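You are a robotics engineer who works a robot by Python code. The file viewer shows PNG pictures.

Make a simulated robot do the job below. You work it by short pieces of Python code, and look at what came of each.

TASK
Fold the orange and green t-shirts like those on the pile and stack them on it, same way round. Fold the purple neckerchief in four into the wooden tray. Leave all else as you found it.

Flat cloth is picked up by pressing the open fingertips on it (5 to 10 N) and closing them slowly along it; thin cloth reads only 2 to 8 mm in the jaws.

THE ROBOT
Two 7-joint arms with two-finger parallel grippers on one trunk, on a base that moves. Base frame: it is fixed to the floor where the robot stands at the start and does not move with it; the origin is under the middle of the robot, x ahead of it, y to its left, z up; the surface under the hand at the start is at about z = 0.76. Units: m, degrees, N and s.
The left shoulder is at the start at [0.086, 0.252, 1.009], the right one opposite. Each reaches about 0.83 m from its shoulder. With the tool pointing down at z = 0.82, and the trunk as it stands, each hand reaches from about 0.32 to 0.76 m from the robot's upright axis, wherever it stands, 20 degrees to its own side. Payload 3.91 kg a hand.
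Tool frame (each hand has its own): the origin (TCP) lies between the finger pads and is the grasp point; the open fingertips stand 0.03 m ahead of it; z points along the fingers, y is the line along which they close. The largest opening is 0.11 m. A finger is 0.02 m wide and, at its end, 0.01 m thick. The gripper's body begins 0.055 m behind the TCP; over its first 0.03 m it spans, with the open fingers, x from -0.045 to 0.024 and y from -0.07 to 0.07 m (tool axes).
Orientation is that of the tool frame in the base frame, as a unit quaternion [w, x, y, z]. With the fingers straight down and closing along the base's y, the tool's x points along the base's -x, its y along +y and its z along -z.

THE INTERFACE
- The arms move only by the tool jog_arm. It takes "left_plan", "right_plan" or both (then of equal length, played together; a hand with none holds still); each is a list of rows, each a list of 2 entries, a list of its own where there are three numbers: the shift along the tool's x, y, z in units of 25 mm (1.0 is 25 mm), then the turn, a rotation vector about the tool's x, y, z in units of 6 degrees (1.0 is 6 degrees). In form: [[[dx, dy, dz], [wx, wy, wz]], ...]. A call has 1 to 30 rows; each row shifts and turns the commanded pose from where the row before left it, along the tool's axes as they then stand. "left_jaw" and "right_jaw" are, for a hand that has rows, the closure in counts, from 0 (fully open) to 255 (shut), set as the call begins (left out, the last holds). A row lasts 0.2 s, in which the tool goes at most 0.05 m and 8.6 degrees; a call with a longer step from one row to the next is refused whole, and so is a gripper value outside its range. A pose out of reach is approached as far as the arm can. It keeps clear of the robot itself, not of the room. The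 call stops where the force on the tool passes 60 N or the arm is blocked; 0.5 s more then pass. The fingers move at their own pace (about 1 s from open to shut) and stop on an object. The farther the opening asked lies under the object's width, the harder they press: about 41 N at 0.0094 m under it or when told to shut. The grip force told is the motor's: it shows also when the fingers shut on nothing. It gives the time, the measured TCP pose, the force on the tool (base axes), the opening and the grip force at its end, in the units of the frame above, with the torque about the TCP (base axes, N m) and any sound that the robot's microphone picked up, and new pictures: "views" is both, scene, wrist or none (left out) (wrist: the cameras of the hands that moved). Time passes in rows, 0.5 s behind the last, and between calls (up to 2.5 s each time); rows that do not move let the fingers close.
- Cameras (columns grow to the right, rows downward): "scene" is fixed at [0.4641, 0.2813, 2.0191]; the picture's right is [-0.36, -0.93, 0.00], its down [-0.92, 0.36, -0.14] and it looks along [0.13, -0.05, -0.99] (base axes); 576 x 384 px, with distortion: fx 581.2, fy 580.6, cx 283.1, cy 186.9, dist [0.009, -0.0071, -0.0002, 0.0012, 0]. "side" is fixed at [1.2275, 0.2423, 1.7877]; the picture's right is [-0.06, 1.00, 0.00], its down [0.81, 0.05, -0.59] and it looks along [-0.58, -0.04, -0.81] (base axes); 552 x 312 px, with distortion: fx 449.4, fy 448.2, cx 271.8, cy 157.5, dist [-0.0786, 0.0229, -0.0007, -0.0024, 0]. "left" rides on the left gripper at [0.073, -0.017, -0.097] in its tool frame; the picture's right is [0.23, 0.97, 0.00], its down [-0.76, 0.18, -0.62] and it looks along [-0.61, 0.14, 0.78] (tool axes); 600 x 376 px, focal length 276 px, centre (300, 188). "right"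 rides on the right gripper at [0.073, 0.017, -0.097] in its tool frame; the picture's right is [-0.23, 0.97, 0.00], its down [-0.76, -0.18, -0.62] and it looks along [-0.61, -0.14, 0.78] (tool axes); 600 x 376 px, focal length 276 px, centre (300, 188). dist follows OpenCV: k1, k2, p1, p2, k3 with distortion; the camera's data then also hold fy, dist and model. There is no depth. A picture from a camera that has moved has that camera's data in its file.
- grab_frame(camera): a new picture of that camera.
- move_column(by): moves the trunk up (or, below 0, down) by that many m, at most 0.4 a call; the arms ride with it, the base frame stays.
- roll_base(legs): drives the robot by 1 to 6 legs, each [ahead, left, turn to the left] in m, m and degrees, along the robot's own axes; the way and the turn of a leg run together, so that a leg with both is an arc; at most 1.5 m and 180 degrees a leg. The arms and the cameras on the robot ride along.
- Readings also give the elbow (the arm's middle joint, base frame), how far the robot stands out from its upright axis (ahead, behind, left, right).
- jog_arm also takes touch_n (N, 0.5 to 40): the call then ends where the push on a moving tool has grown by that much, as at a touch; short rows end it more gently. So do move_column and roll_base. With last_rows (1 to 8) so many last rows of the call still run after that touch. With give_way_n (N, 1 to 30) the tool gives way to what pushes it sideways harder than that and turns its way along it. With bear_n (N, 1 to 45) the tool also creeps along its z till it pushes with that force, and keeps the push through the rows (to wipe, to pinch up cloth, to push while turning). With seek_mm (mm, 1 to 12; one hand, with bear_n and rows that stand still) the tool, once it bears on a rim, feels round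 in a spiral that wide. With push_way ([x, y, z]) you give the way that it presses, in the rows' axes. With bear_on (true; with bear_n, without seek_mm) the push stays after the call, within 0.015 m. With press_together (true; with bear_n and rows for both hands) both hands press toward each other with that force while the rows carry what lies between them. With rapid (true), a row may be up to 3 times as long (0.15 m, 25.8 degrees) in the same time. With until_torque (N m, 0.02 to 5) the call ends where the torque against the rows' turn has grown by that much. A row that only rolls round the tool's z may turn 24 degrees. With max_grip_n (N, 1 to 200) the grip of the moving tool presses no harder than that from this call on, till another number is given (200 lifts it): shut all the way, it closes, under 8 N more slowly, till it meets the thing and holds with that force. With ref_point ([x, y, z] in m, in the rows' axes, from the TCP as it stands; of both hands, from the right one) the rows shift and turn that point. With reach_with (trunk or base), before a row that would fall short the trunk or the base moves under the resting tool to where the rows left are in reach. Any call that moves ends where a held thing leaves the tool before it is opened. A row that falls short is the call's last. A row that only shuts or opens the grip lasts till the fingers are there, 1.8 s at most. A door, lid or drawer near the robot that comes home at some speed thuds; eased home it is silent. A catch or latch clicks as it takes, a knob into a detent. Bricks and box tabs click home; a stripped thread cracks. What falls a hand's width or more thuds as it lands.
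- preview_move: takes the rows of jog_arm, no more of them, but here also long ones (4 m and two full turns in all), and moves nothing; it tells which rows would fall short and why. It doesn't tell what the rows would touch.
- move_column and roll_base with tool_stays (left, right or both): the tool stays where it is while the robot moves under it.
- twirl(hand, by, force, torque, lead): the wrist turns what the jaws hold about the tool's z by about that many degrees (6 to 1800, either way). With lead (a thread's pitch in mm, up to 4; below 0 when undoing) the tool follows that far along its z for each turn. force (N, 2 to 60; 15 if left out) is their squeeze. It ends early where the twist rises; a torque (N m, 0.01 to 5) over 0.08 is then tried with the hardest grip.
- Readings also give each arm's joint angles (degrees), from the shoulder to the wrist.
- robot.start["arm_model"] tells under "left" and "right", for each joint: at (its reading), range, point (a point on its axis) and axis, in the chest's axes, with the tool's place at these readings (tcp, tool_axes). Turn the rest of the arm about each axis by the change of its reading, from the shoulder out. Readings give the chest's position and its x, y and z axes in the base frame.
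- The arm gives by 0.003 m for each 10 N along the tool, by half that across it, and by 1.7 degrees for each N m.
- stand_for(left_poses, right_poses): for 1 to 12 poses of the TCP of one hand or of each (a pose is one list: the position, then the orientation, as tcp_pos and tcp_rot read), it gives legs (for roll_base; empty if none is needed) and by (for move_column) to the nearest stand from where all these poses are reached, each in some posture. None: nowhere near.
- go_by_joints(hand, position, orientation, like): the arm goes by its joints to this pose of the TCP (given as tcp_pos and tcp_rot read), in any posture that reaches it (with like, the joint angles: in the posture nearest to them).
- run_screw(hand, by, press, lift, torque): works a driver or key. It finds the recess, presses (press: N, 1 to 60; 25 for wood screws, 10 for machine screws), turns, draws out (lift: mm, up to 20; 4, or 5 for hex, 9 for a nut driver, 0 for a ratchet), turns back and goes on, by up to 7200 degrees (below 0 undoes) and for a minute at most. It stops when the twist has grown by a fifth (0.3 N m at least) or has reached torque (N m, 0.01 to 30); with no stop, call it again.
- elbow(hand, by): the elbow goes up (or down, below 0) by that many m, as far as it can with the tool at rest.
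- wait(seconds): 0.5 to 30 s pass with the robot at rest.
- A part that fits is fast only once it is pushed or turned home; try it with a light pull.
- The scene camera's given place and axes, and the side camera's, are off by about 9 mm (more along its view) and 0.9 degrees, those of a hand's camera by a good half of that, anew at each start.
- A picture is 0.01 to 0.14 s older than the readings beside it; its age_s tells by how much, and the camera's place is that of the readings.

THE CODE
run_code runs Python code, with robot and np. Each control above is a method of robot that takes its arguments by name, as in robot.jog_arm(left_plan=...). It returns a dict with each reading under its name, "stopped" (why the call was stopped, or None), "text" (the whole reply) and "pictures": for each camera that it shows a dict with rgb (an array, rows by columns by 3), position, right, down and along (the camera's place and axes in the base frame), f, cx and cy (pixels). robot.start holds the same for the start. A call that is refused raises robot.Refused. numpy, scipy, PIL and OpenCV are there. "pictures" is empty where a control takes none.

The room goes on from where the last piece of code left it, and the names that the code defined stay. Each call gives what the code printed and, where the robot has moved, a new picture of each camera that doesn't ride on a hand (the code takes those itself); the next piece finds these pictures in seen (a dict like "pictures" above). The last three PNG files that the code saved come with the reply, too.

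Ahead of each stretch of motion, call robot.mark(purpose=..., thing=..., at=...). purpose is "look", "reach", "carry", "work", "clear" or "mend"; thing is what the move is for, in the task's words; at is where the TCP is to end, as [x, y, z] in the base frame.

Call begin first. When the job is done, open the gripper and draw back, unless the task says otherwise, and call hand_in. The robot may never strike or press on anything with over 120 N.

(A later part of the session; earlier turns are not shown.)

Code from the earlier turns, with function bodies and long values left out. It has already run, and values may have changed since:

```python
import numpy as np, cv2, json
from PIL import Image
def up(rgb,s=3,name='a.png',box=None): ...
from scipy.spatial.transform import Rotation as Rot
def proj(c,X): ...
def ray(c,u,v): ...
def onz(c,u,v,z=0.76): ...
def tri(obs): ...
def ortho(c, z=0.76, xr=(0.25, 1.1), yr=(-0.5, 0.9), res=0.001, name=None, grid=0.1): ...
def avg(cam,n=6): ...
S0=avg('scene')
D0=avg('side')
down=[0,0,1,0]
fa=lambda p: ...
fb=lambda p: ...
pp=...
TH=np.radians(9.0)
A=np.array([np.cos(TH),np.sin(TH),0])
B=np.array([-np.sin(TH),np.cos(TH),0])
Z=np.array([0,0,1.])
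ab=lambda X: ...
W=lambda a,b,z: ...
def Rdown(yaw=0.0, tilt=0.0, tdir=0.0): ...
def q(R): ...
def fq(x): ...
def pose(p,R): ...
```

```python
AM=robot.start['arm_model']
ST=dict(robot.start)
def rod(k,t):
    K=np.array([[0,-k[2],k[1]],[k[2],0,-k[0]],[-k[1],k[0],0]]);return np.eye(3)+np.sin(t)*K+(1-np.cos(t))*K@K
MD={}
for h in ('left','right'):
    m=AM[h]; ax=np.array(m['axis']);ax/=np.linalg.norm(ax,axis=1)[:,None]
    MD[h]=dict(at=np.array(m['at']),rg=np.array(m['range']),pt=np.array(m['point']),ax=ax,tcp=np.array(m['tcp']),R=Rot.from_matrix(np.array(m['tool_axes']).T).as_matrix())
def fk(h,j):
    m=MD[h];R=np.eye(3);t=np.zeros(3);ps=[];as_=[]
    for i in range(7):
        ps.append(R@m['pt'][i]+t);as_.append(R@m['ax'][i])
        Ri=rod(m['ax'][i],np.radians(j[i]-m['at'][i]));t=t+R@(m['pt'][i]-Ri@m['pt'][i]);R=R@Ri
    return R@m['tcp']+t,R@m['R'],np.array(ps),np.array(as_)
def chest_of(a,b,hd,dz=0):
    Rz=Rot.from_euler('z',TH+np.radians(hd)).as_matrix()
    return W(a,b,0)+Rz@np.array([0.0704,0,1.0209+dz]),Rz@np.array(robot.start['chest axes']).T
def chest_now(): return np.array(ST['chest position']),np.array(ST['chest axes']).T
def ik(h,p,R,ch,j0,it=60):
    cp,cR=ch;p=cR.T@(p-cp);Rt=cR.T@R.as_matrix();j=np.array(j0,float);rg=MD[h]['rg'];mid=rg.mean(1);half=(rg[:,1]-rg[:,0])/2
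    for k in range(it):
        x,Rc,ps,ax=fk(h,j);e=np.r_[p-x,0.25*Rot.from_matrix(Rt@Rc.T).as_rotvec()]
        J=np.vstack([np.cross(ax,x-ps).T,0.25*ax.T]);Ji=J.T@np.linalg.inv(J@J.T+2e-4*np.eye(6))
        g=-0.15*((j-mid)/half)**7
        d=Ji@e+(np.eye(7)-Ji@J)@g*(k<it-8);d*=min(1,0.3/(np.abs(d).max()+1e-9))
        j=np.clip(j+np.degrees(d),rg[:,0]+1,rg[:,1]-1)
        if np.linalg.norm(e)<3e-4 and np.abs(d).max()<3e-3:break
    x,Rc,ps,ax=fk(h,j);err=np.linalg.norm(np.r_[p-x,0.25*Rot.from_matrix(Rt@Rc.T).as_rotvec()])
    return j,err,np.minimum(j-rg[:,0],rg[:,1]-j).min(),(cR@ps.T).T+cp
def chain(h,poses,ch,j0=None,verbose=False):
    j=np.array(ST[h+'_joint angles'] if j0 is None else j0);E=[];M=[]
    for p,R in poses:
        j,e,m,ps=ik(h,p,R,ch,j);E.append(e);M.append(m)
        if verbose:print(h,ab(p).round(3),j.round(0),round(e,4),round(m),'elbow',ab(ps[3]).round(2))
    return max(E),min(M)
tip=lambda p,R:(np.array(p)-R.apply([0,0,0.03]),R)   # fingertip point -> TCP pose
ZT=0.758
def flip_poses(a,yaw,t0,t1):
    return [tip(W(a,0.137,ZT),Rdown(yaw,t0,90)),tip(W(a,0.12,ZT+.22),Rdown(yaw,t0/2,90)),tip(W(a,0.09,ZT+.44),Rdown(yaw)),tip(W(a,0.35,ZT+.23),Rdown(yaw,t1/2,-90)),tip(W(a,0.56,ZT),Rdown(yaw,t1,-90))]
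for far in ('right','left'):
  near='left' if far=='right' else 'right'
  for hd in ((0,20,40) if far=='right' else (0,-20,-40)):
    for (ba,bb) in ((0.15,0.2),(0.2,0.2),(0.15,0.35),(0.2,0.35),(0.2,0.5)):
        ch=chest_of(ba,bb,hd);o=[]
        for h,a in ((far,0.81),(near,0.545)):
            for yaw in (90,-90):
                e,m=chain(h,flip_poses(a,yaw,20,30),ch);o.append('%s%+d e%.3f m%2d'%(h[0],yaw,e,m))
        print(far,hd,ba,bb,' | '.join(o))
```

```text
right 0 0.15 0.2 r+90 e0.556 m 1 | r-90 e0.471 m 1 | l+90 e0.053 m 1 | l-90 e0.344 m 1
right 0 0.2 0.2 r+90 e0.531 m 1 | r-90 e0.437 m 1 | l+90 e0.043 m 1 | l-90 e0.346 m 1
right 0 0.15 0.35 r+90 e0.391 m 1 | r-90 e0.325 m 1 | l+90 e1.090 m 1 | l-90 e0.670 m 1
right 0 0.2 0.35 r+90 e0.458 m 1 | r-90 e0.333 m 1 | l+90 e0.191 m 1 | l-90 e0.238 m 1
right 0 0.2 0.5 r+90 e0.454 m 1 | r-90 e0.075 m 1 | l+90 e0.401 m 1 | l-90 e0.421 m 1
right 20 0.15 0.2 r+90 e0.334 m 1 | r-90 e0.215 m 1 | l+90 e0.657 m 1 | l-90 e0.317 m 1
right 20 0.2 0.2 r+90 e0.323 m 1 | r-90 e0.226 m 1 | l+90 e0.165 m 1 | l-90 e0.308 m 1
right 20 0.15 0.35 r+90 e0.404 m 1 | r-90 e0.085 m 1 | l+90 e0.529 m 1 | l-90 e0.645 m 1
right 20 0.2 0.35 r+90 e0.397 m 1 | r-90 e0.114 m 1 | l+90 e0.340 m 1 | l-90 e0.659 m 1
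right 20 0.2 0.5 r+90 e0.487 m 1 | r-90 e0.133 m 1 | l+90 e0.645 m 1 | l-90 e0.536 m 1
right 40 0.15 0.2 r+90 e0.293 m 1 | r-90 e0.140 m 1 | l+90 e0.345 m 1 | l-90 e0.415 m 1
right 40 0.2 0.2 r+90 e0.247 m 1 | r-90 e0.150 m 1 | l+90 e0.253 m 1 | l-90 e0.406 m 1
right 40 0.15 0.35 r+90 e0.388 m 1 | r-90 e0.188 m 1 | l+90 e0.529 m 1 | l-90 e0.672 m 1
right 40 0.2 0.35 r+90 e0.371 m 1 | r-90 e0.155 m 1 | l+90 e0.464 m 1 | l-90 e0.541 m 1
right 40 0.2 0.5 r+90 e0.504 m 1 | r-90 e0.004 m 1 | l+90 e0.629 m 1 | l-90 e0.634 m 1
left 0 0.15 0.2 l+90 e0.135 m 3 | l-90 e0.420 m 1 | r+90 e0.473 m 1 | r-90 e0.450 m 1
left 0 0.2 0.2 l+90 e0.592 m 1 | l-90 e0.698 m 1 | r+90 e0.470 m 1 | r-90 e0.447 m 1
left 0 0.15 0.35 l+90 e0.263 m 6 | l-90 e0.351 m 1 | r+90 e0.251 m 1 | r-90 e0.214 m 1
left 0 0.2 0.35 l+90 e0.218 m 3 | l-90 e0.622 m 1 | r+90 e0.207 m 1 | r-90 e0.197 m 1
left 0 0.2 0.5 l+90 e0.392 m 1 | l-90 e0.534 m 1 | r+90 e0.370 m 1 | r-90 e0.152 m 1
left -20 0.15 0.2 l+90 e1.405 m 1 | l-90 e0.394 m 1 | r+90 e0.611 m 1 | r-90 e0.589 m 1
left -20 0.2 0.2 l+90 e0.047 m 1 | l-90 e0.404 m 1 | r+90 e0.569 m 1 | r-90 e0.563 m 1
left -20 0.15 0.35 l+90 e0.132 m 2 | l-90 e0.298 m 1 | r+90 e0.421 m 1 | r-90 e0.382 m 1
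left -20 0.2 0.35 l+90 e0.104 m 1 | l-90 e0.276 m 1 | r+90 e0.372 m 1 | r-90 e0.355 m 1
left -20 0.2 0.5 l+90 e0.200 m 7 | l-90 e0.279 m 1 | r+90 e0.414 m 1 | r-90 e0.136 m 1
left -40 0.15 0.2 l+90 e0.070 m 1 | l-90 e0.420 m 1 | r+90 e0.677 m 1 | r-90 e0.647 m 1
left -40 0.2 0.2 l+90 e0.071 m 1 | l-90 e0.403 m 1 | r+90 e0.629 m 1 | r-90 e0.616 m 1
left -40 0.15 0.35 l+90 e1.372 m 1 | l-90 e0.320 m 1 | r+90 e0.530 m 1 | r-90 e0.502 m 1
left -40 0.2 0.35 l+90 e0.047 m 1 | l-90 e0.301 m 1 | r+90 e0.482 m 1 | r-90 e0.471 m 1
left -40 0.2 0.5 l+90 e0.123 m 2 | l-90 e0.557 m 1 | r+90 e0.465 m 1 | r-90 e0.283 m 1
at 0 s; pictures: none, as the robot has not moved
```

```python
from scipy.optimize import least_squares
def ik(h,p,R,ch,j0,marg=3):
    cp,cR=ch;p=cR.T@(p-cp);Rt=cR.T@R.as_matrix();rg=np.radians(MD[h]['rg']);lo=rg[:,0]+np.radians(marg);hi=rg[:,1]-np.radians(marg)
    j=np.clip(np.radians(j0),lo,hi)
    for k in range(80):
        x,Rc,ps,ax=fk(h,np.degrees(j));e=np.r_[p-x,0.25*Rot.from_matrix(Rt@Rc.T).as_rotvec()]
        if np.linalg.norm(e)<3e-4:break
        J=np.vstack([np.cross(ax,x-ps).T,0.25*ax.T]);free=np.ones(7,bool)
        for n in range(4):
            Jf=J*free;d=Jf.T@np.linalg.solve(Jf@Jf.T+(1e-4+0.05*e@e)*np.eye(6),e)
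            bad=((j<=lo+1e-6)&(d<0))|((j>=hi-1e-6)&(d>0))
            if not bad.any():break
            free&=~bad
        d*=min(1,0.25/(np.abs(d).max()+1e-9));j=np.clip(j+d,lo,hi)
        if np.abs(d).max()<2e-4:break
    j=np.degrees(j);rg=MD[h]['rg']
    return j,np.linalg.norm(e),np.minimum(j-rg[:,0],rg[:,1]-j).min(),(cR@ps.T).T+cp
for h in ('left','right'):
    x,R,ps,ax=fk(h,ST[h+'_joint angles']);cp,cR=chest_now();print(cp+cR@x,((cR@ps.T).T+cp).round(3))
ch=chest_of(0,0,0)
for yaw in (-90,-45,0,45,90,135):
    print('left hand yaw',yaw,' columns b=0.6..-0.2')
    for a in (0.75,0.7,0.65,0.6,0.5,0.4,0.3):
        print(a,' '.join('%3d'%(1000*ik('left',*tip(W(a,b,ZT),Rdown(yaw)),ch,ST['left_joint angles'])[1]) for b in np.arange(0.6,-0.21,-0.1)))
```

```text
[0.50226729 0.32413441 0.92177748] [[0.086 0.182 1.009]
 [0.086 0.252 1.009]
 [0.134 0.338 1.024]
 [0.272 0.524 1.063]
 [0.36  0.474 1.082]
 [0.502 0.324 1.112]
 [0.502 0.324 1.057]]
[ 0.50911925 -0.09068556  0.93421223] [[ 0.086 -0.182  1.009]
 [ 0.086 -0.252  1.009]
 [ 0.174 -0.296  1.028]
 [ 0.391 -0.372  1.076]
 [ 0.447 -0.288  1.096]
 [ 0.508 -0.09   1.124]
 [ 0.508 -0.09   1.069]]
left hand yaw -90  columns b=0.6..-0.2
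0.75 212 210 217 196 180 173 181 187 204
0.7 202 230 205 179 160 151 158 164 178
0.65 197 226 193 162 140 132 138 141 152
0.6 197 221 182 146 121 129 114 116 128
0.5 254 232 177 115  82  81  64  66  80
0.4 264 203 151  91  44  34   6   9  29
0.3 267 206 150  98  49   5   0   0  19
left hand yaw -45  columns b=0.6..-0.2
0.75 201 170 143 119  98  88  88 104 137
0.7 186 151 123  94  72  60  57  70 106
0.65 173 135 105  72  51  36  28  36  78
0.6 162 122  89  52  25   0   0   2  55
0.5 157 102  56  12   0   0   0   0  22
0.4  39  96  37   0   0   0   0   0   1
0.3  26  47  31  40  39   5   0   0  20
left hand yaw 0  columns b=0.6..-0.2
0.75 120  79  46  23  26  31  57 102 134
0.7  95  53  13   0   0   0  19  64 104
0.65  74  29   0   0   0   0   0  21  78
0.6  56   6   0   0   0   0   0   0  54
0.5  32   0   0   0   0   0   0   0  22
0.4  23   0   0   0   0   0   0   0   1
0.3  28   0   7  40  39   5   0   0  22
left hand yaw 45  columns b=0.6..-0.2
0.75  88  56  33  20  21  32  57 102 134
0.7  53  17   0   0   0   0  19  61 104
0.65  18   0   0   0   0   0   0  21  78
0.6   0   0   0   0   0   0   0   0  55
0.5   0   0   0   0   0   0   0   0  24
0.4   0   0   0   0   0   0   0   0   1
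0.3   0   0   7  40  39   6   0   0  21
left hand yaw 90  columns b=0.6..-0.2
0.75  88  56  33  20  21  34  58 115 134
0.7  53  17   0   0   0   0  18  95 104
0.65  18   0   0   0   0   0   0  21  78
0.6   0   0   0   0   0   0   0   0  55
0.5   0   0   0   0   0   0   0   0  25
0.4   0   0   0   0   0   0   0   0   1
0.3   0   0   7  40  39   6   0   0  21
left hand yaw 135  columns b=0.6..-0.2
0.75  88  56  34  20  21  34  58 102 134
0.7  52  18   0   0   0   0  18 109 104
0.65  19   0   0   0   0   0   0  21  78
0.6   0   0   0   0   0   0   0   0  55
0.5   0   0   0   0   0   0   0   0  25
0.4   0   0   0   0   0   0   0   0   1
0.3   0   0   7  40  39   6   0   0  19
at 0 s; pictures: none, as the robot has not moved
```

```python
def seed(h,yaw,hd):
    j=np.array(robot.start[h+'_joint angles'],float); d=yaw-hd
    j[6]+= d if h=='left' else -d
    return j
def flip_poses(a,yaw,tt,td):
    return [tip(W(a,0.16,ZT),Rdown(yaw)),tip(W(a,0.13,ZT+.2),Rdown(yaw,tt*0.5,td)),tip(W(a,0.09,ZT+.42),Rdown(yaw,tt,td)),tip(W(a,0.33,ZT+.22),Rdown(yaw,tt*.5,td)),tip(W(a,0.54,ZT),Rdown(yaw))]
def chain2(h,poses,ch,j0):
    j=j0;E=[]
    for p,R in poses:
        j,e,m,ps=ik(h,p,R,ch,j);E.append(int(1000*e))
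    return E
for far in ('right','left'):
  near='left' if far=='right' else 'right'
  for hd in ((0,15,30) if far=='right' else (0,-15,-30)):
    for (ba,bb) in ((0.21,0.25),(0.21,0.35),(0.21,0.45)):
        ch=chest_of(ba,bb,hd);o=[]
        for h,a in ((far,0.82),(near,0.533)):
            for yaw in ((0,180) if h=='left' else (0,-180)):
                o.append('%s%+d %s'%(h[0],yaw,chain2(h,flip_poses(a,yaw,50,hd+(30 if h=='right' else -30)),ch,seed(h,yaw,hd))))
        print(far,hd,ba,bb,' | '.join(o))
```

```text
right 0 0.21 0.25 r+0 [0, 0, 0, 0, 121] | r-180 [0, 0, 0, 0, 121] | l+0 [0, 0, 0, 8, 23] | l+180 [0, 0, 0, 8, 23]
right 0 0.21 0.35 r+0 [0, 0, 0, 0, 53] | r-180 [0, 0, 0, 0, 53] | l+0 [0, 0, 17, 0, 19] | l+180 [0, 0, 17, 0, 19]
right 0 0.21 0.45 r+0 [0, 0, 0, 0, 0] | r-180 [0, 0, 0, 0, 0] | l+0 [89, 69, 89, 0, 0] | l+180 [89, 69, 89, 0, 0]
right 15 0.21 0.25 r+0 [0, 0, 0, 0, 41] | r-180 [0, 0, 0, 0, 41] | l+0 [0, 0, 21, 0, 0] | l+180 [0, 0, 21, 0, 0]
right 15 0.21 0.35 r+0 [0, 0, 0, 0, 0] | r-180 [0, 0, 0, 0, 0] | l+0 [76, 64, 95, 0, 0] | l+180 [77, 64, 95, 0, 0]
right 15 0.21 0.45 r+0 [0, 0, 0, 0, 0] | r-180 [0, 0, 0, 0, 0] | l+0 [154, 145, 172, 0, 0] | l+180 [154, 145, 172, 0, 0]
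right 30 0.21 0.25 r+0 [0, 0, 0, 0, 0] | r-180 [0, 0, 0, 0, 0] | l+0 [69, 53, 92, 0, 0] | l+180 [69, 53, 92, 0, 0]
right 30 0.21 0.35 r+0 [0, 0, 0, 0, 0] | r-180 [0, 0, 0, 0, 0] | l+0 [141, 133, 170, 0, 0] | l+180 [141, 133, 170, 0, 0]
right 30 0.21 0.45 r+0 [0, 0, 0, 0, 0] | r-180 [0, 0, 0, 0, 0] | l+0 [219, 216, 249, 50, 0] | l+180 [219, 216, 249, 51, 0]
left 0 0.21 0.25 l+0 [0, 0, 0, 0, 0] | l+180 [0, 0, 0, 0, 0] | r+0 [0, 32, 0, 0, 86] | r-180 [0, 32, 0, 0, 86]
left 0 0.21 0.35 l+0 [52, 20, 29, 0, 0] | l+180 [52, 20, 30, 0, 0] | r+0 [19, 45, 0, 0, 0] | r-180 [19, 45, 0, 0, 0]
left 0 0.21 0.45 l+0 [120, 92, 102, 0, 0] | l+180 [120, 92, 102, 0, 0] | r+0 [23, 22, 0, 21, 0] | r-180 [23, 22, 0, 21, 0]
left -15 0.21 0.25 l+0 [0, 0, 0, 0, 0] | l+180 [0, 0, 0, 0, 0] | r+0 [0, 0, 0, 0, 157] | r-180 [0, 0, 0, 0, 157]
left -15 0.21 0.35 l+0 [0, 0, 0, 0, 0] | l+180 [0, 0, 0, 0, 0] | r+0 [0, 7, 0, 0, 77] | r-180 [0, 7, 0, 0, 77]
left -15 0.21 0.45 l+0 [41, 0, 13, 0, 0] | l+180 [41, 1, 13, 0, 0] | r+0 [0, 0, 0, 0, 0] | r-180 [0, 0, 0, 0, 0]
left -30 0.21 0.25 l+0 [0, 0, 0, 0, 0] | l+180 [0, 0, 0, 0, 0] | r+0 [0, 0, 0, 19, 217] | r-180 [0, 0, 0, 19, 217]
left -30 0.21 0.35 l+0 [0, 0, 0, 0, 0] | l+180 [0, 0, 0, 0, 0] | r+0 [0, 0, 0, 0, 143] | r-180 [0, 0, 0, 0, 143]
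left -30 0.21 0.45 l+0 [0, 0, 0, 0, 0] | l+180 [0, 0, 0, 0, 0] | r+0 [0, 0, 0, 0, 71] | r-180 [0, 0, 0, 0, 71]
at 0 s; pictures: none, as the robot has not moved
```

```python
from scipy.interpolate import PchipInterpolator
from scipy.spatial.transform import Slerp
HANDS=('left','right')
def upd(r,show=True):
    for k,v in r.items():
        if k not in('pictures','text','stopped'): ST[k]=v
    if show:
        s='t=%.1f stopped=%s'%(ST['t'],r.get('stopped'))
        for h in HANDS:
            p,R=cur(h); s+='\n %s tip(ab) %s w %.4f g %.0f F(ab) %s j %s'%(h,ab(p+R.apply([0,0,.03])).round(4),ST[h+'_width'],ST[h+'_gripper_force'],ab(np.array(ST[h+'_contact_force'])).round(1),np.round(ST[h+'_joint angles']).astype(int))
        ex=[k for k in r if k not in robot.start and k!='pictures']
        for k in ex: s+='\n  %s: %s'%(k,r[k])
        print(s)
    return r
def cur(h): return np.array(ST[h+'_tcp_pos']),fq(ST[h+'_tcp_rot'])
def curtip(h):
    p,R=cur(h);return p+R.apply([0,0,.03])
def torows(p,R,poses):
    out=[]
    for p2,R2 in poses:
        out.append([(R.inv().apply(p2-p)/0.025).tolist(),(np.degrees((R.inv()*R2).as_rotvec())/6).tolist()]);p,R=p2,R2
    return out
def plan(wp,step=0.035,astep=7.5,ease=(True,True),nmin=2):
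    # wp: hand -> list of (fingertip point, R); smooth common timing
    K={h:[(curtip(h),cur(h)[1])]+[(np.array(p,float),R) for p,R in w] for h,w in wp.items()}
    n=len(next(iter(K.values())))
    d=[max(max(np.linalg.norm(k[i+1][0]-k[i][0])/step,np.degrees((k[i][1].inv()*k[i+1][1]).magnitude())/astep,1e-3) for k in K.values()) for i in range(n-1)]
    s=np.r_[0,np.cumsum(d)]
    N=max(nmin,int(np.ceil(s[-1])))
    while True:
        v=np.ones(N)
        if N>=4:
            if ease[0]: v[0]=0.4;v[1]=0.8
            if ease[1]: v[-1]=0.35;v[-2]=min(v[-2],0.75)
        u=np.minimum(np.cumsum(v)/v.sum()*s[-1],s[-1]);res={};ok=(v.max()/v.sum()*s[-1]<=1.03)
        for h,k in K.items():
            ps=PchipInterpolator(s,np.array([ab(x[0]) for x in k]))(u);Rs=Slerp(s,Rot.concatenate([x[1] for x in k]))(u)
            poses=[tip(W(*ps[i]),Rs[i]) for i in range(N)]
            rows=torows(*cur(h),poses);res[h]=rows
            if max(np.linalg.norm(r[0]) for r in rows)>1.97 or max(np.linalg.norm(r[1]) for r in rows)>1.42: ok=False
        if ok: return res
        N+=1
def jaw(w): return int(np.clip(round(255*(1-w/0.11)),0,255))
def preview(wp,**k):
    pl=plan(wp,**k);n=len(next(iter(pl.values())))
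    print('rows',n,robot.preview_move(**{h+'_plan':r[:30] for h,r in pl.items()})['text'])
def move(wp,jaws=None,step=0.035,astep=7.5,ease=(True,True),nmin=2,show=True,check=True,**kw):
    pl=plan(wp,step,astep,ease,nmin);n=len(next(iter(pl.values())));nc=int(np.ceil(n/30));m=int(np.ceil(n/nc))
    for i in range(0,n,m):
        a={h+'_plan':r[i:i+m] for h,r in pl.items()}
        if check:
            t=robot.preview_move(**a)['text']
            if 'would fall short' in t: raise RuntimeError('NOT MOVED (part %d): '%(i//m)+t)
        if jaws and i==0: a.update({h+'_jaw':jaw(w) for h,w in jaws.items()})
        r=upd(robot.jog_arm(**a,**kw),show and i+m>=n)
        if r['stopped']:
            print('STOPPED',r['stopped']);break
    return r
def base_ab():
    x,y,hd=ST['robot x, y, heading'];return (*ab(np.array([x,y,0]))[:2],hd-9.0)
def drive(a,b,hd,**kw):
    x,y,h0=ST['robot x, y, heading'];d=Rot.from_euler('z',-h0,degrees=True).apply(W(a,b,0)-[x,y,0]);t=np.radians(hd+9-h0)
    if abs(t)>1e-3:   # a leg with a turn is an arc
        M=np.array([[np.sin(t),-(1-np.cos(t))],[1-np.cos(t),np.sin(t)]])/t; d=np.linalg.solve(M,d[:2])
    r=upd(robot.roll_base(legs=[[float(d[0]),float(d[1]),float(np.degrees(t))]],**kw));print('base',np.round(base_ab(),3),ST['stands out']);return r
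def mark(p,t,X): robot.mark(purpose=p,thing=t,at=[float(v) for v in X])
def orthoT(c,z=ZT,ar=(0.33,1.02),br=(-0.5,0.65),res=0.001,name=None,grid=0.05):
    c2=dict(c)
    for k in('position','right','down','along'): c2[k]=ab(c[k])
    return ortho(c2,z,ar,br,res,name,grid)
def save(im,name): Image.fromarray(im).save(name)
def wrist(name='w.png',s=1.5,hands=HANDS):
    cs={h:robot.grab_frame(camera=h)['pictures'][h] for h in hands}
    up(np.hstack([cs[h]['rgb'] for h in hands]),s,name);return cs
ch=chest_of(0.13,0.335,0)
for h,b,yaw in (('left',0.527,90),('right',0.139,-90)):
    print(h,chain2(h,[tip(W(a,b,z),Rdown(yaw)) for a,z in((0.769,ZT),(0.6,ZT+.18),(0.79,ZT),(0.585,ZT),(0.76,ZT+.18))],ch,seed(h,yaw,0)))
mark('reach','orange t-shirt',W(0.63,0.66,0.92))
r=drive(0.13,0.335,0)
```

```text
left [0, 0, 0, 0, 0]
right [0, 0, 0, 0, 0]
t=3.5 stopped=None
 left tip(ab) [0.6266 0.6636 0.892 ] w 0.1100 g 0 F(ab) [ 0.1  0.1 -0.2] j [ 142   60  -93  106  -79   98 -133]
 right tip(ab) [0.6386 0.2488 0.9038] w 0.1100 g 0 F(ab) [ 0.   0.2 -0.2] j [ 137   26  -86   98  -78   98 -107]
base [0.13  0.334 0.9  ] [0.55, 0.32, 0.59, 0.43]
at 3 s; pictures: scene, side
```

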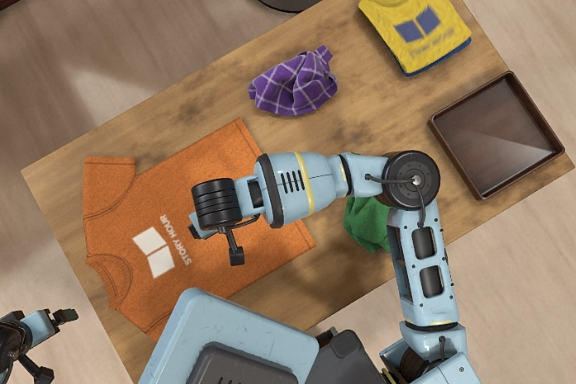

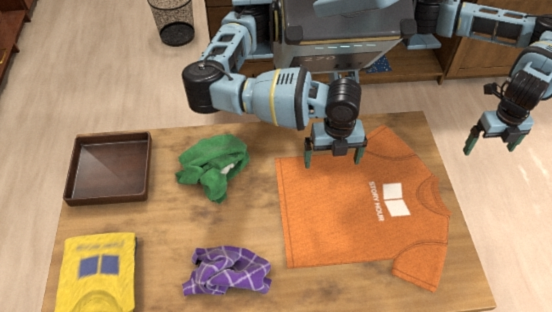

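```python
AC=0.677
mark('reach','orange t-shirt',W(AC+0.092,0.527,ZT+0.03))
r=move({'left':[(W(0.745,0.545,0.84),Rdown(75)),(W(AC+0.092,0.527,ZT+0.035),Rdown(90))],
        'right':[(W(0.745,0.155,0.845),Rdown(-75)),(W(AC+0.092,0.141,ZT+0.035),Rdown(-90))]},jaws={'left':0.04,'right':0.04})
cs=wrist()
save(np.hstack([orthoT(cs['left'],ar=(0.62,0.92),br=(0.40,0.64),res=0.0004,grid=0.02),orthoT(cs['right'],ar=(0.62,0.92),br=(0.02,0.26),res=0.0004,grid=0.02)]),'o.png')
for h in HANDS: print(q(cur(h)[1]), np.degrees((cur(h)[1].inv()*Rdown(90 if h=='left' else -90)).as_rotvec()))
```

```text
t=6.7 stopped=None
 left tip(ab) [0.7688 0.526  0.7936] w 0.0405 g 0 F(ab) [-0.1  0.2  0.4] j [ 131   26 -100   69  -83   86  -48]
 right tip(ab) [0.7683 0.1399 0.7929] w 0.0405 g 0 F(ab) [0.  0.2 0.1] j [128  29 -95  71 -86  88 -47]
  left joints allow a turn about the tool's z of: [120.0, -220.0]
  right joints allow a turn about the tool's z of: [220.0, -120.0]
[-0.0009999450045370842, 0.759958203448184, -0.6499642529491048, -0.002999835013611253] [ 0.13612044  0.3358117  -0.07830322]
[0.0, 0.6478212260090287, 0.7617897750291356, -0.001999448228422928] [-0.17422438  0.14880168  0.24474016]
at 7 s; pictures: scene, side, w.png, o.png
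```

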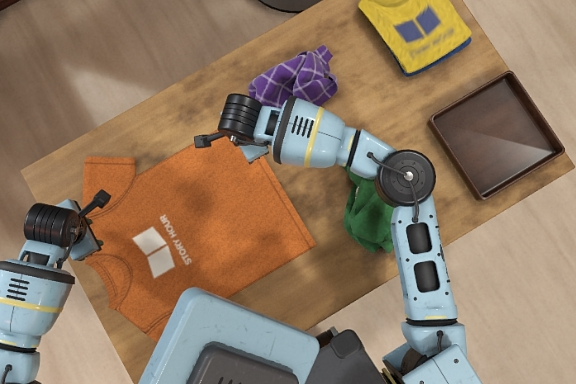

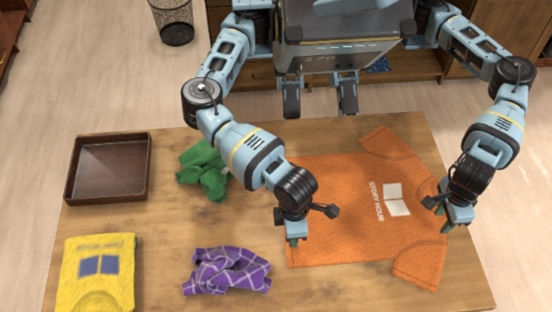

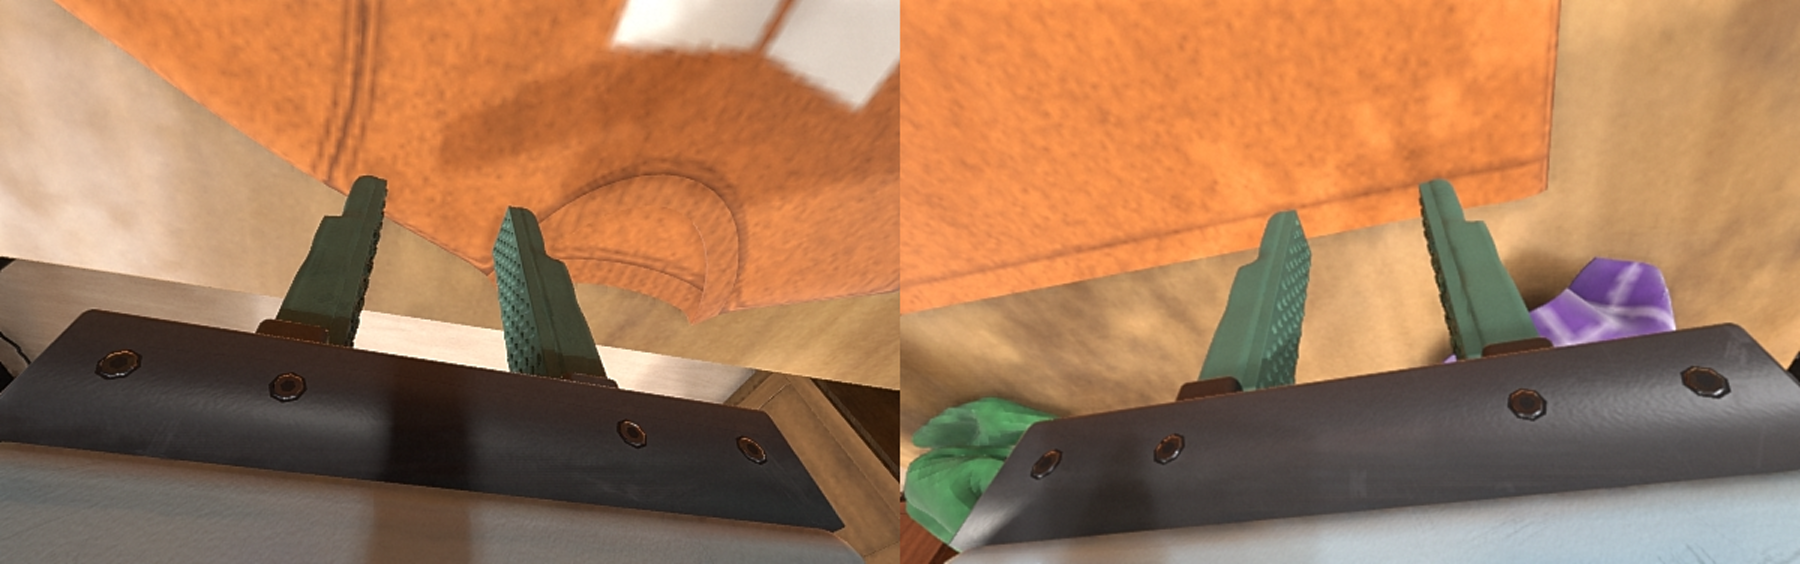

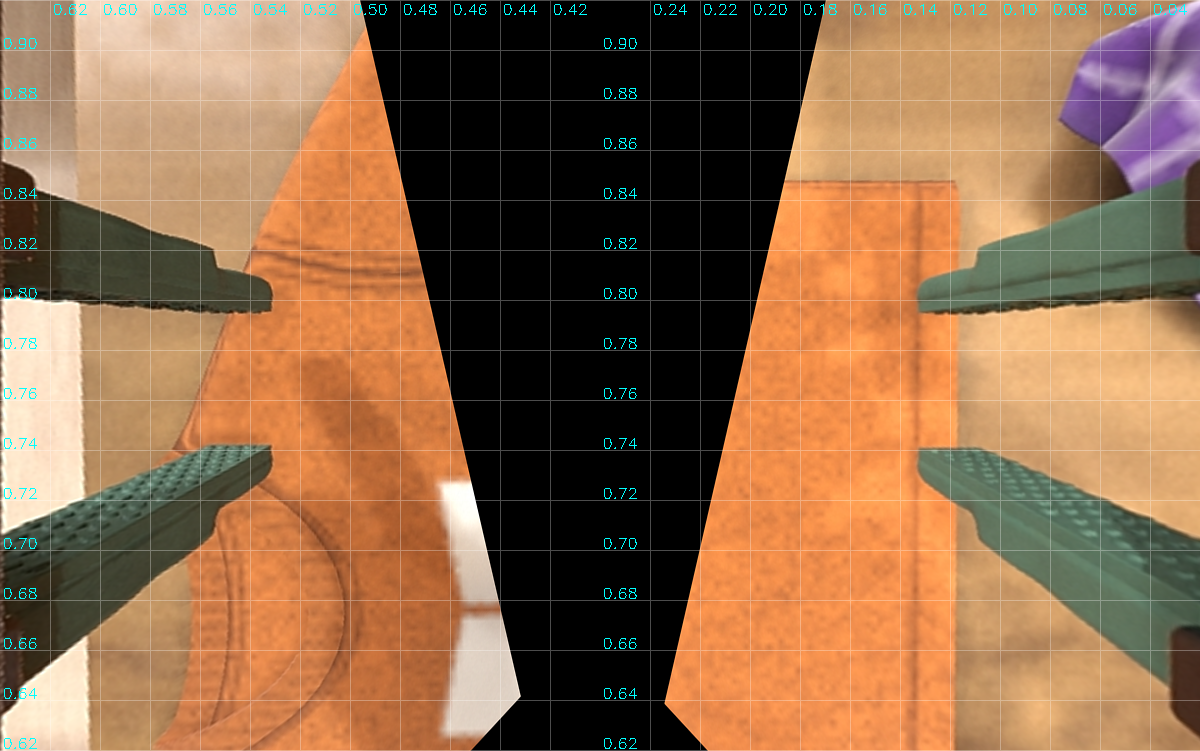

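```python
r=move({'left':[(W(AC+0.092,0.528,0.768),Rdown(90))],'right':[(W(AC+0.092,0.137,0.768),Rdown(-90))]},step=0.012)
zero=lambda n:[[[0,0,0],[0,0,0]]]*n
r=upd(robot.jog_arm(left_plan=zero(5),right_plan=zero(5),bear_n=7));print(r['text'])
cs=wrist()
```

```text
t=7.8 stopped=None
 left tip(ab) [0.7689 0.5274 0.768 ] w 0.0405 g 0 F(ab) [-0.5  0.2  0.1] j [ 129   26 -100   70  -84   83  -48]
 right tip(ab) [0.7689 0.137  0.7683] w 0.0405 g 0 F(ab) [ 0.1 -0.   0.3] j [126  29 -95  71 -88  86 -47]
  left joints allow a turn about the tool's z of: [120.0, -220.0]
  right joints allow a turn about the tool's z of: [220.0, -120.0]
t=9.0 stopped=None
 left tip(ab) [0.7688 0.5274 0.7632] w 0.0405 g 0 F(ab) [0.6 0.3 7.5] j [ 128   26 -100   69  -85   82  -48]
 right tip(ab) [0.7692 0.1372 0.7646] w 0.0405 g 0 F(ab) [-0.1 -0.4  7.5] j [126  29 -95  71 -88  85 -47]
  left_mean force: [0.37, 0.27, 3.73]
  right_mean force: [-0.06, -0.34, 4.64]
  left joints allow a turn about the tool's z of: [120.0, -220.0]
  right joints allow a turn about the tool's z of: [220.0, -120.0]
t: 9.0
left_tcp_pos: [0.6766, 0.6412, 0.7932]
left_tcp_rot: [-0.002, 0.76, -0.65, 0.003]
left_contact_force: [0.5, 0.4, 7.5]
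left_mean force: [0.37, 0.27, 3.73]
left_ft_torque: [-0.02, 0.07, 0.0]
left_width: 0.0405
left_gripper_force: 0.0
left_joint angles: [128.1, 26.2, -100.1, 69.4, -84.6, 82.3, -48.2]
left_elbow: [0.4038, 0.7821, 1.019]
right_tcp_pos: [0.7381, 0.2559, 0.7946]
right_tcp_rot: [0.002, 0.651, 0.759, 0.001]
right_contact_force: [0.0, -0.4, 7.5]
right_mean force: [-0.06, -0.34, 4.64]
right_ft_torque: [-0.03, 0.02, 0.02]
right_width: 0.0405
right_gripper_force: 0.0
right_joint angles: [125.7, 28.9, -95.4, 71.3, -88.1, 85.1, -46.8]
right_elbow: [0.5259, 0.0331, 1.0091]
left joints allow a turn about the tool's z of: [120.0, -220.0]
right joints allow a turn about the tool's z of: [220.0, -120.0]
trunk travel left (down, up): [-0.269, 0.245]
robot x, y, heading: [0.0764, 0.3496, 9.9]
stands out: [0.7, 0.32, 0.44, 0.46]
chest position: [0.1424, 0.3596, 1.0204]
chest axes: [[0.8054, 0.1378, -0.5764], [-0.1687, 0.9857, 0.0], [0.5682, 0.0973, 0.8172]]
at 9 s; pictures: scene, side, w.png
```

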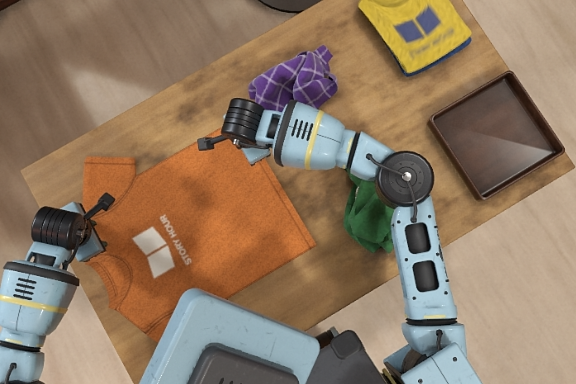

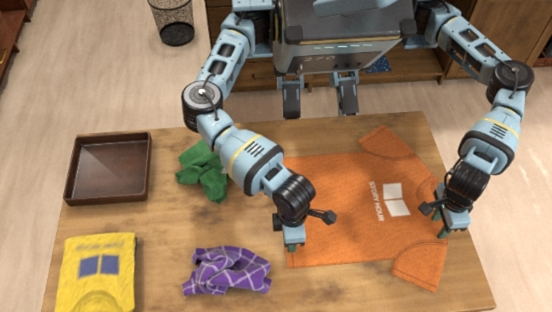

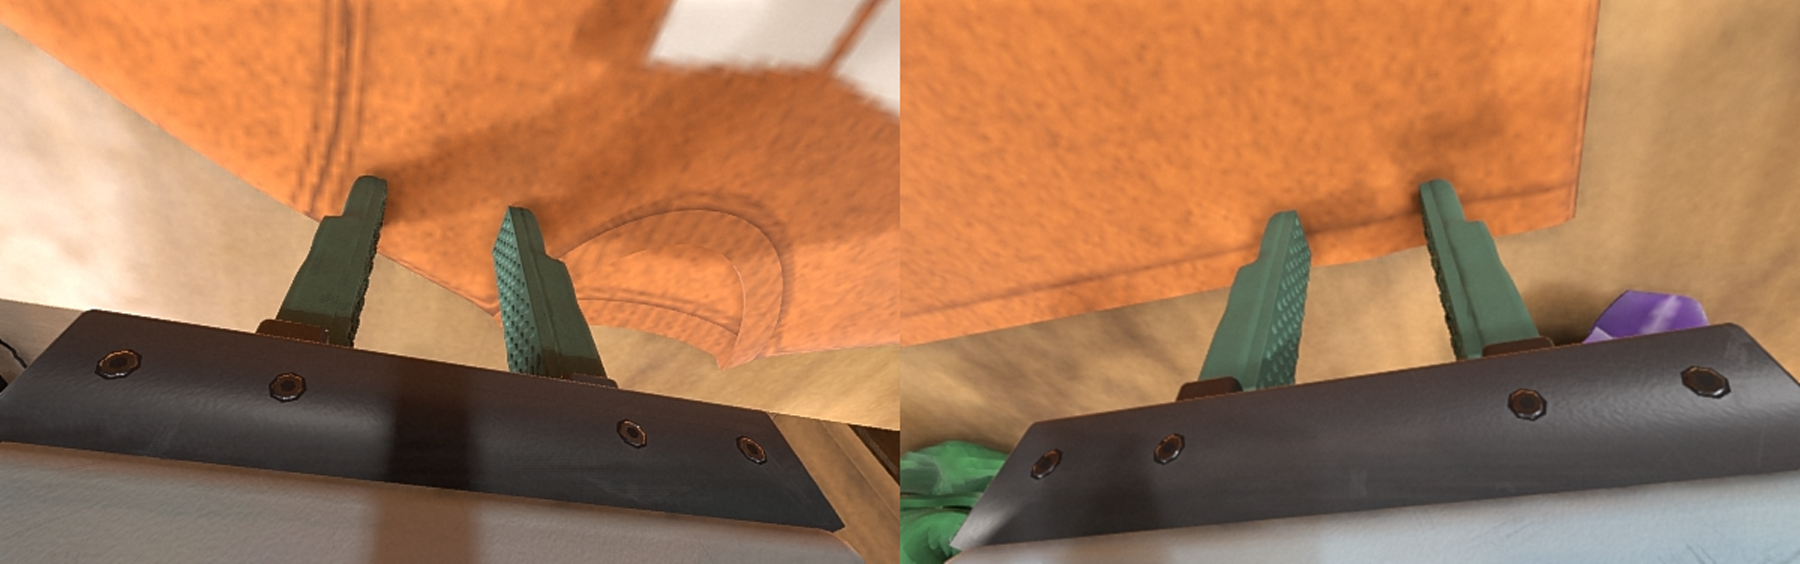

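```python
ZT=0.764
r=upd(robot.jog_arm(left_plan=zero(7),right_plan=zero(7),bear_n=7,left_jaw=255,right_jaw=255,max_grip_n=35))
cs=wrist()
```

```text
t=14.4 stopped=None
 left tip(ab) [0.7684 0.527  0.7633] w 0.0031 g 37 F(ab) [0.1 0.7 7.1] j [ 128   26 -100   70  -84   82  -48]
 right tip(ab) [0.769  0.1376 0.765 ] w 0.0036 g 41 F(ab) [-0.2  0.   6.9] j [126  29 -96  71 -88  85 -46]
  left_mean force: [0.03, 0.65, 7.23]
  right_mean force: [-0.13, -0.08, 6.96]
  left joints allow a turn about the tool's z of: [120.0, -220.0]
  right joints allow a turn about the tool's z of: [220.0, -120.0]
at 15 s; pictures: scene, side, w.png
```

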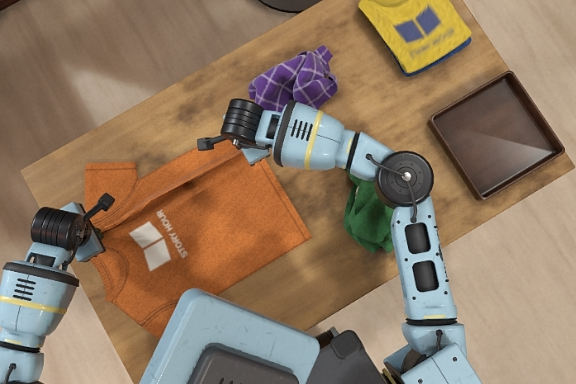

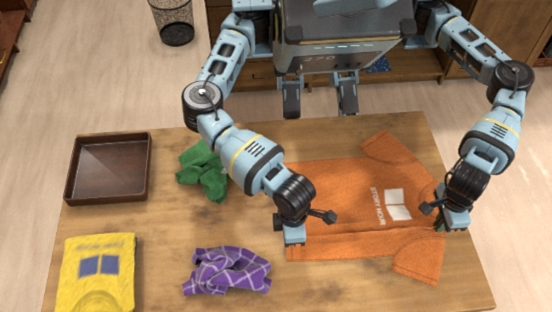

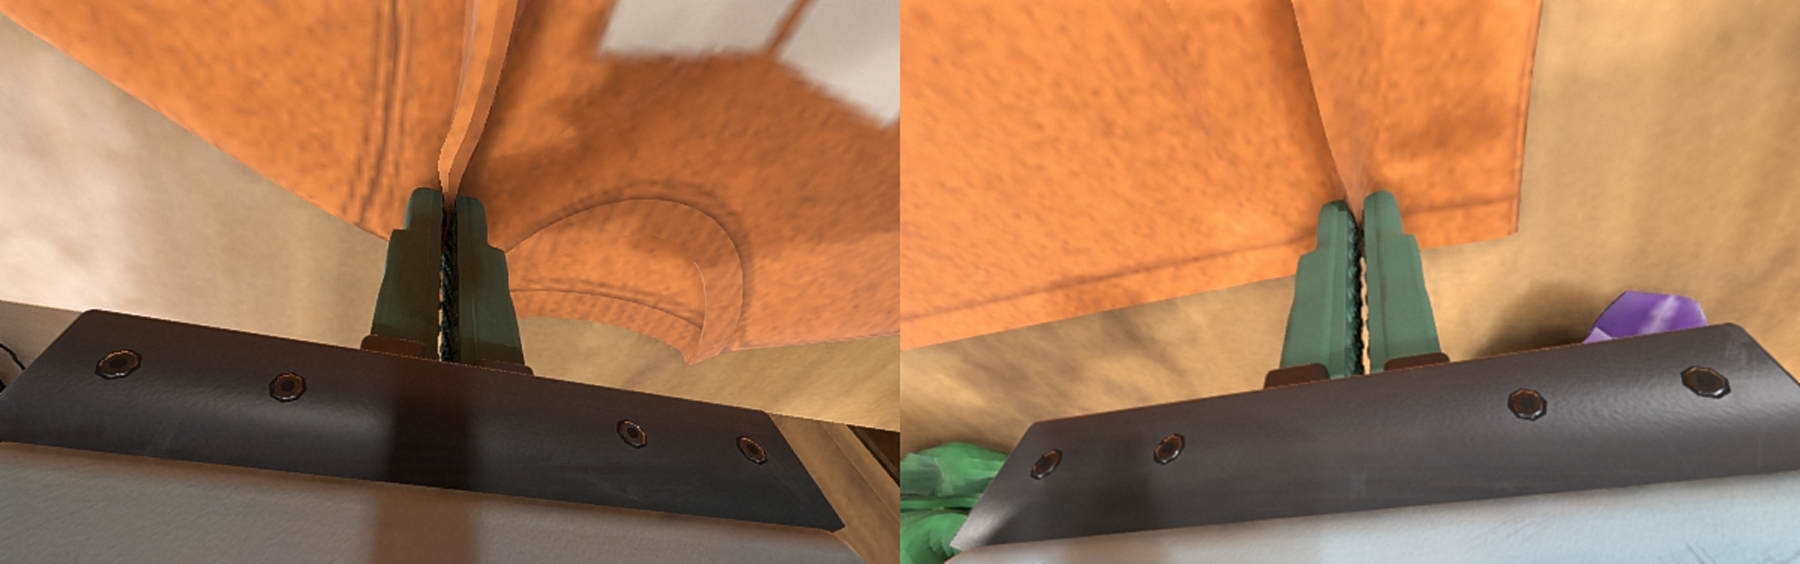

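```python
RL,RR=Rdown(90),Rdown(-90)
def both(pts,bl,br): return {'left':[(W(a,bl,ZT+h),RL) for a,h in pts],'right':[(W(a,br,ZT+h),RR) for a,h in pts]}
mark('work','orange t-shirt',W(0.61,0.53,ZT+0.205))
r=move(both([(0.755,0.04),(0.70,0.115),(0.615,0.175)],0.530,0.135),step=0.02)
cs=wrist()
def fixed(s=2,name='f.png',n=3):
    S=avg('scene',n);D=avg('side',n)
    up(S['rgb'],s,'fs.png');up(D['rgb'],s,'fd.png');return S,D
S,D=fixed(2.5)
```

```text
t=17.9 stopped=None
 left tip(ab) [0.6163 0.5293 0.9367] w 0.0031 g 37 F(ab) [-0.  -1.3 -0.2] j [147  42 -92 105 -71  98 -26]
 right tip(ab) [0.616  0.1337 0.9354] w 0.0036 g 41 F(ab) [ 0.   1.3 -0.4] j [143  45 -86 107 -73 101 -25]
  left joints allow a turn about the tool's z of: [150.0, -200.0]
  right joints allow a turn about the tool's z of: [200.0, -150.0]
at 19 s; pictures: scene, side, w.png, fs.png, fd.png
```

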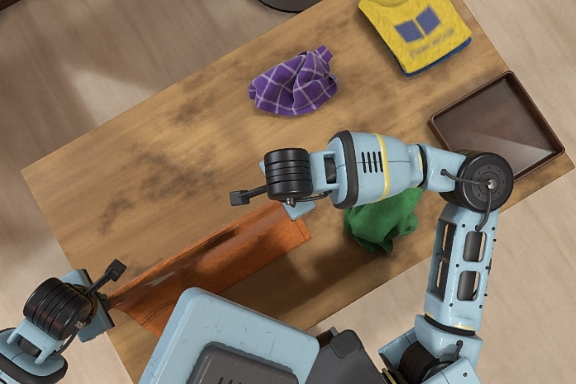

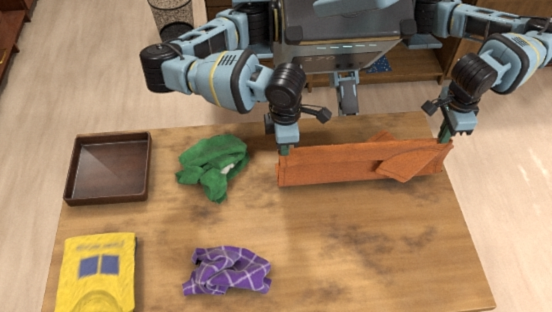

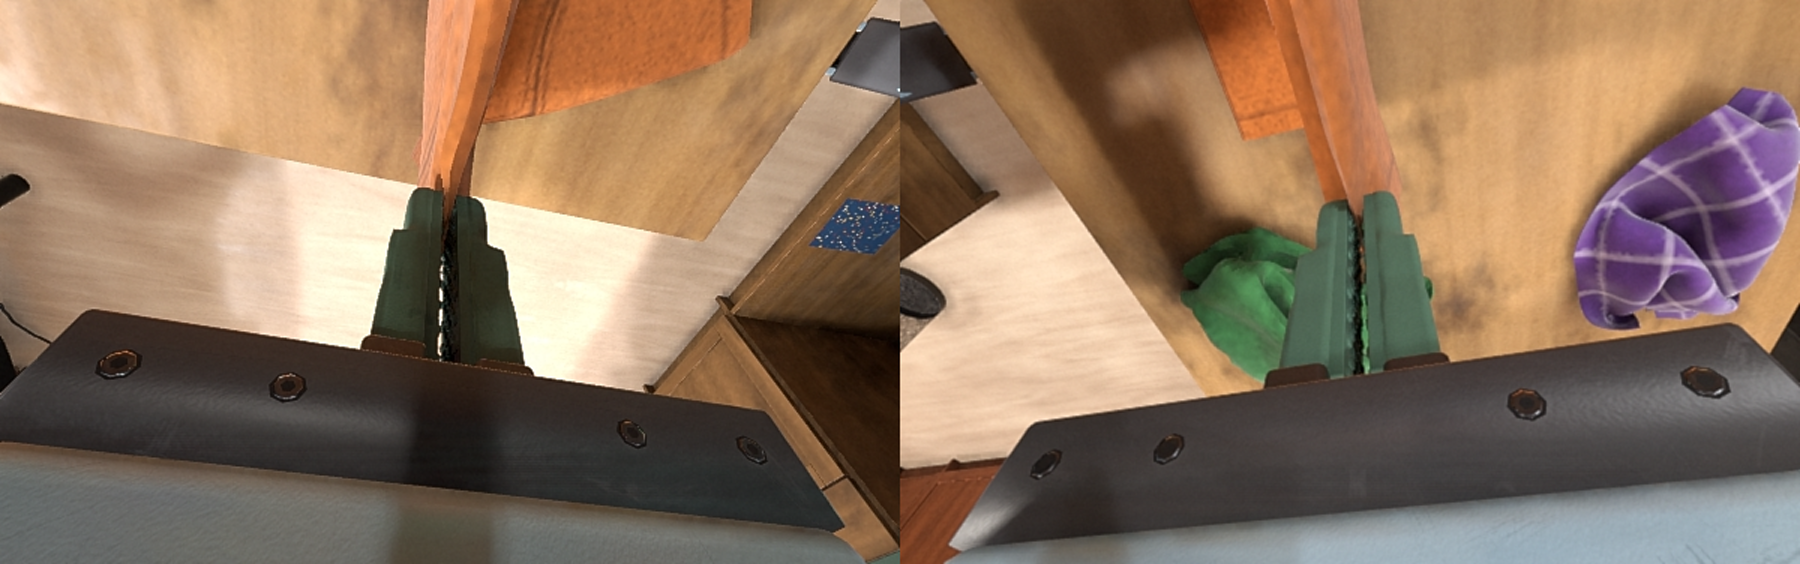

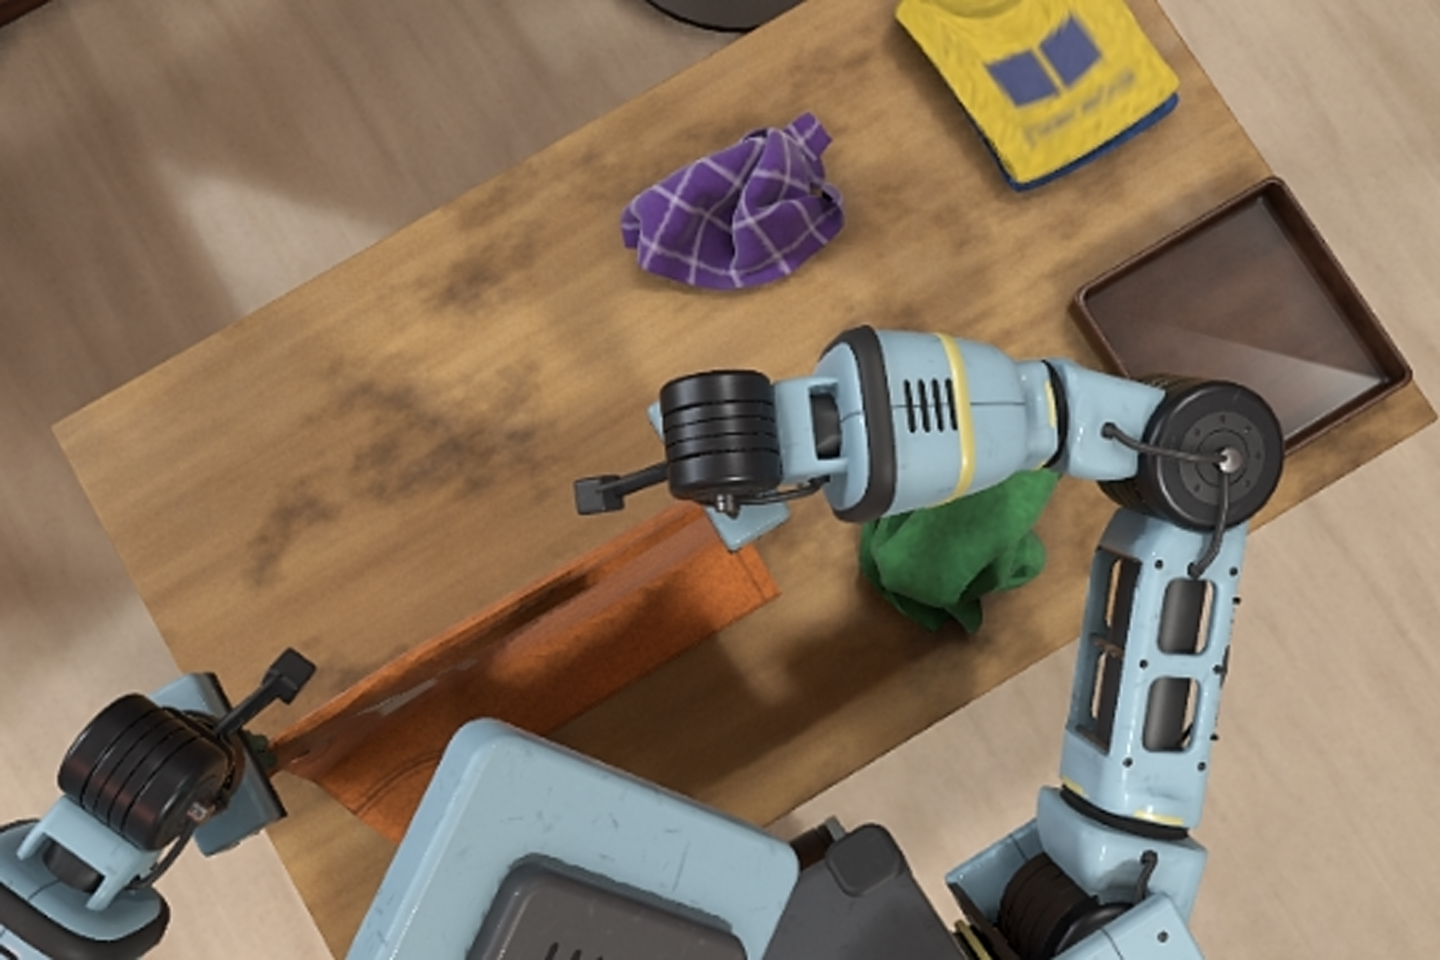

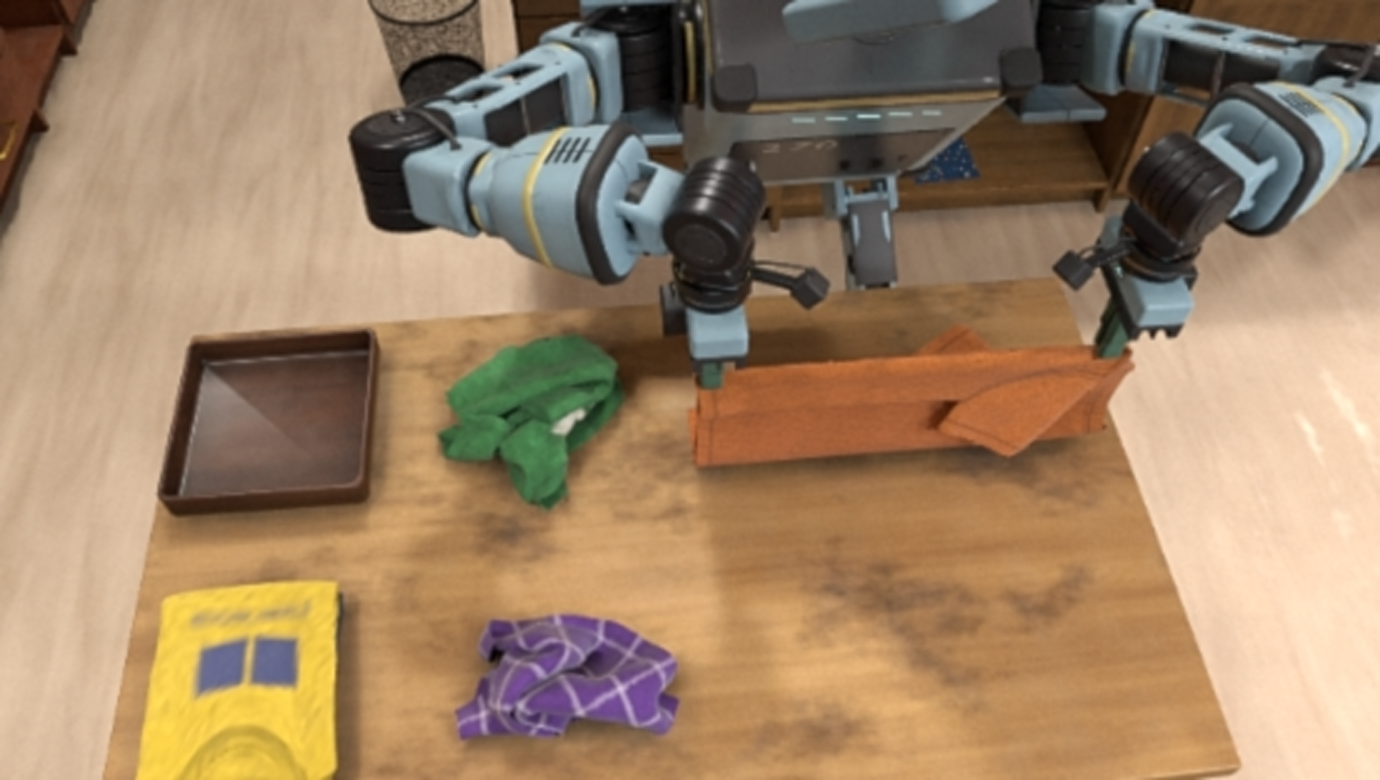

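```python
mark('work','orange t-shirt',W(0.79,0.53,ZT+0.04))
r=move(both([(0.66,0.135),(0.715,0.068),(0.76,0.028),(0.795,0.008)],0.5295,0.1345),step=0.018)
cs=wrist()
S,D=fixed(2.5)
```

```text
t=22.0 stopped=None
 left tip(ab) [0.7947 0.5312 0.7715] w 0.0031 g 36 F(ab) [-0.7 -1.1  0.3] j [128  22 -98  58 -84  85 -54]
 right tip(ab) [0.7948 0.1339 0.7714] w 0.0036 g 41 F(ab) [-0.2  0.9  0.6] j [126  25 -95  61 -88  87 -53]
  left joints allow a turn about the tool's z of: [110.0, -230.0]
  right joints allow a turn about the tool's z of: [220.0, -120.0]
at 22 s; pictures: scene, side, w.png, fs.png, fd.png
```

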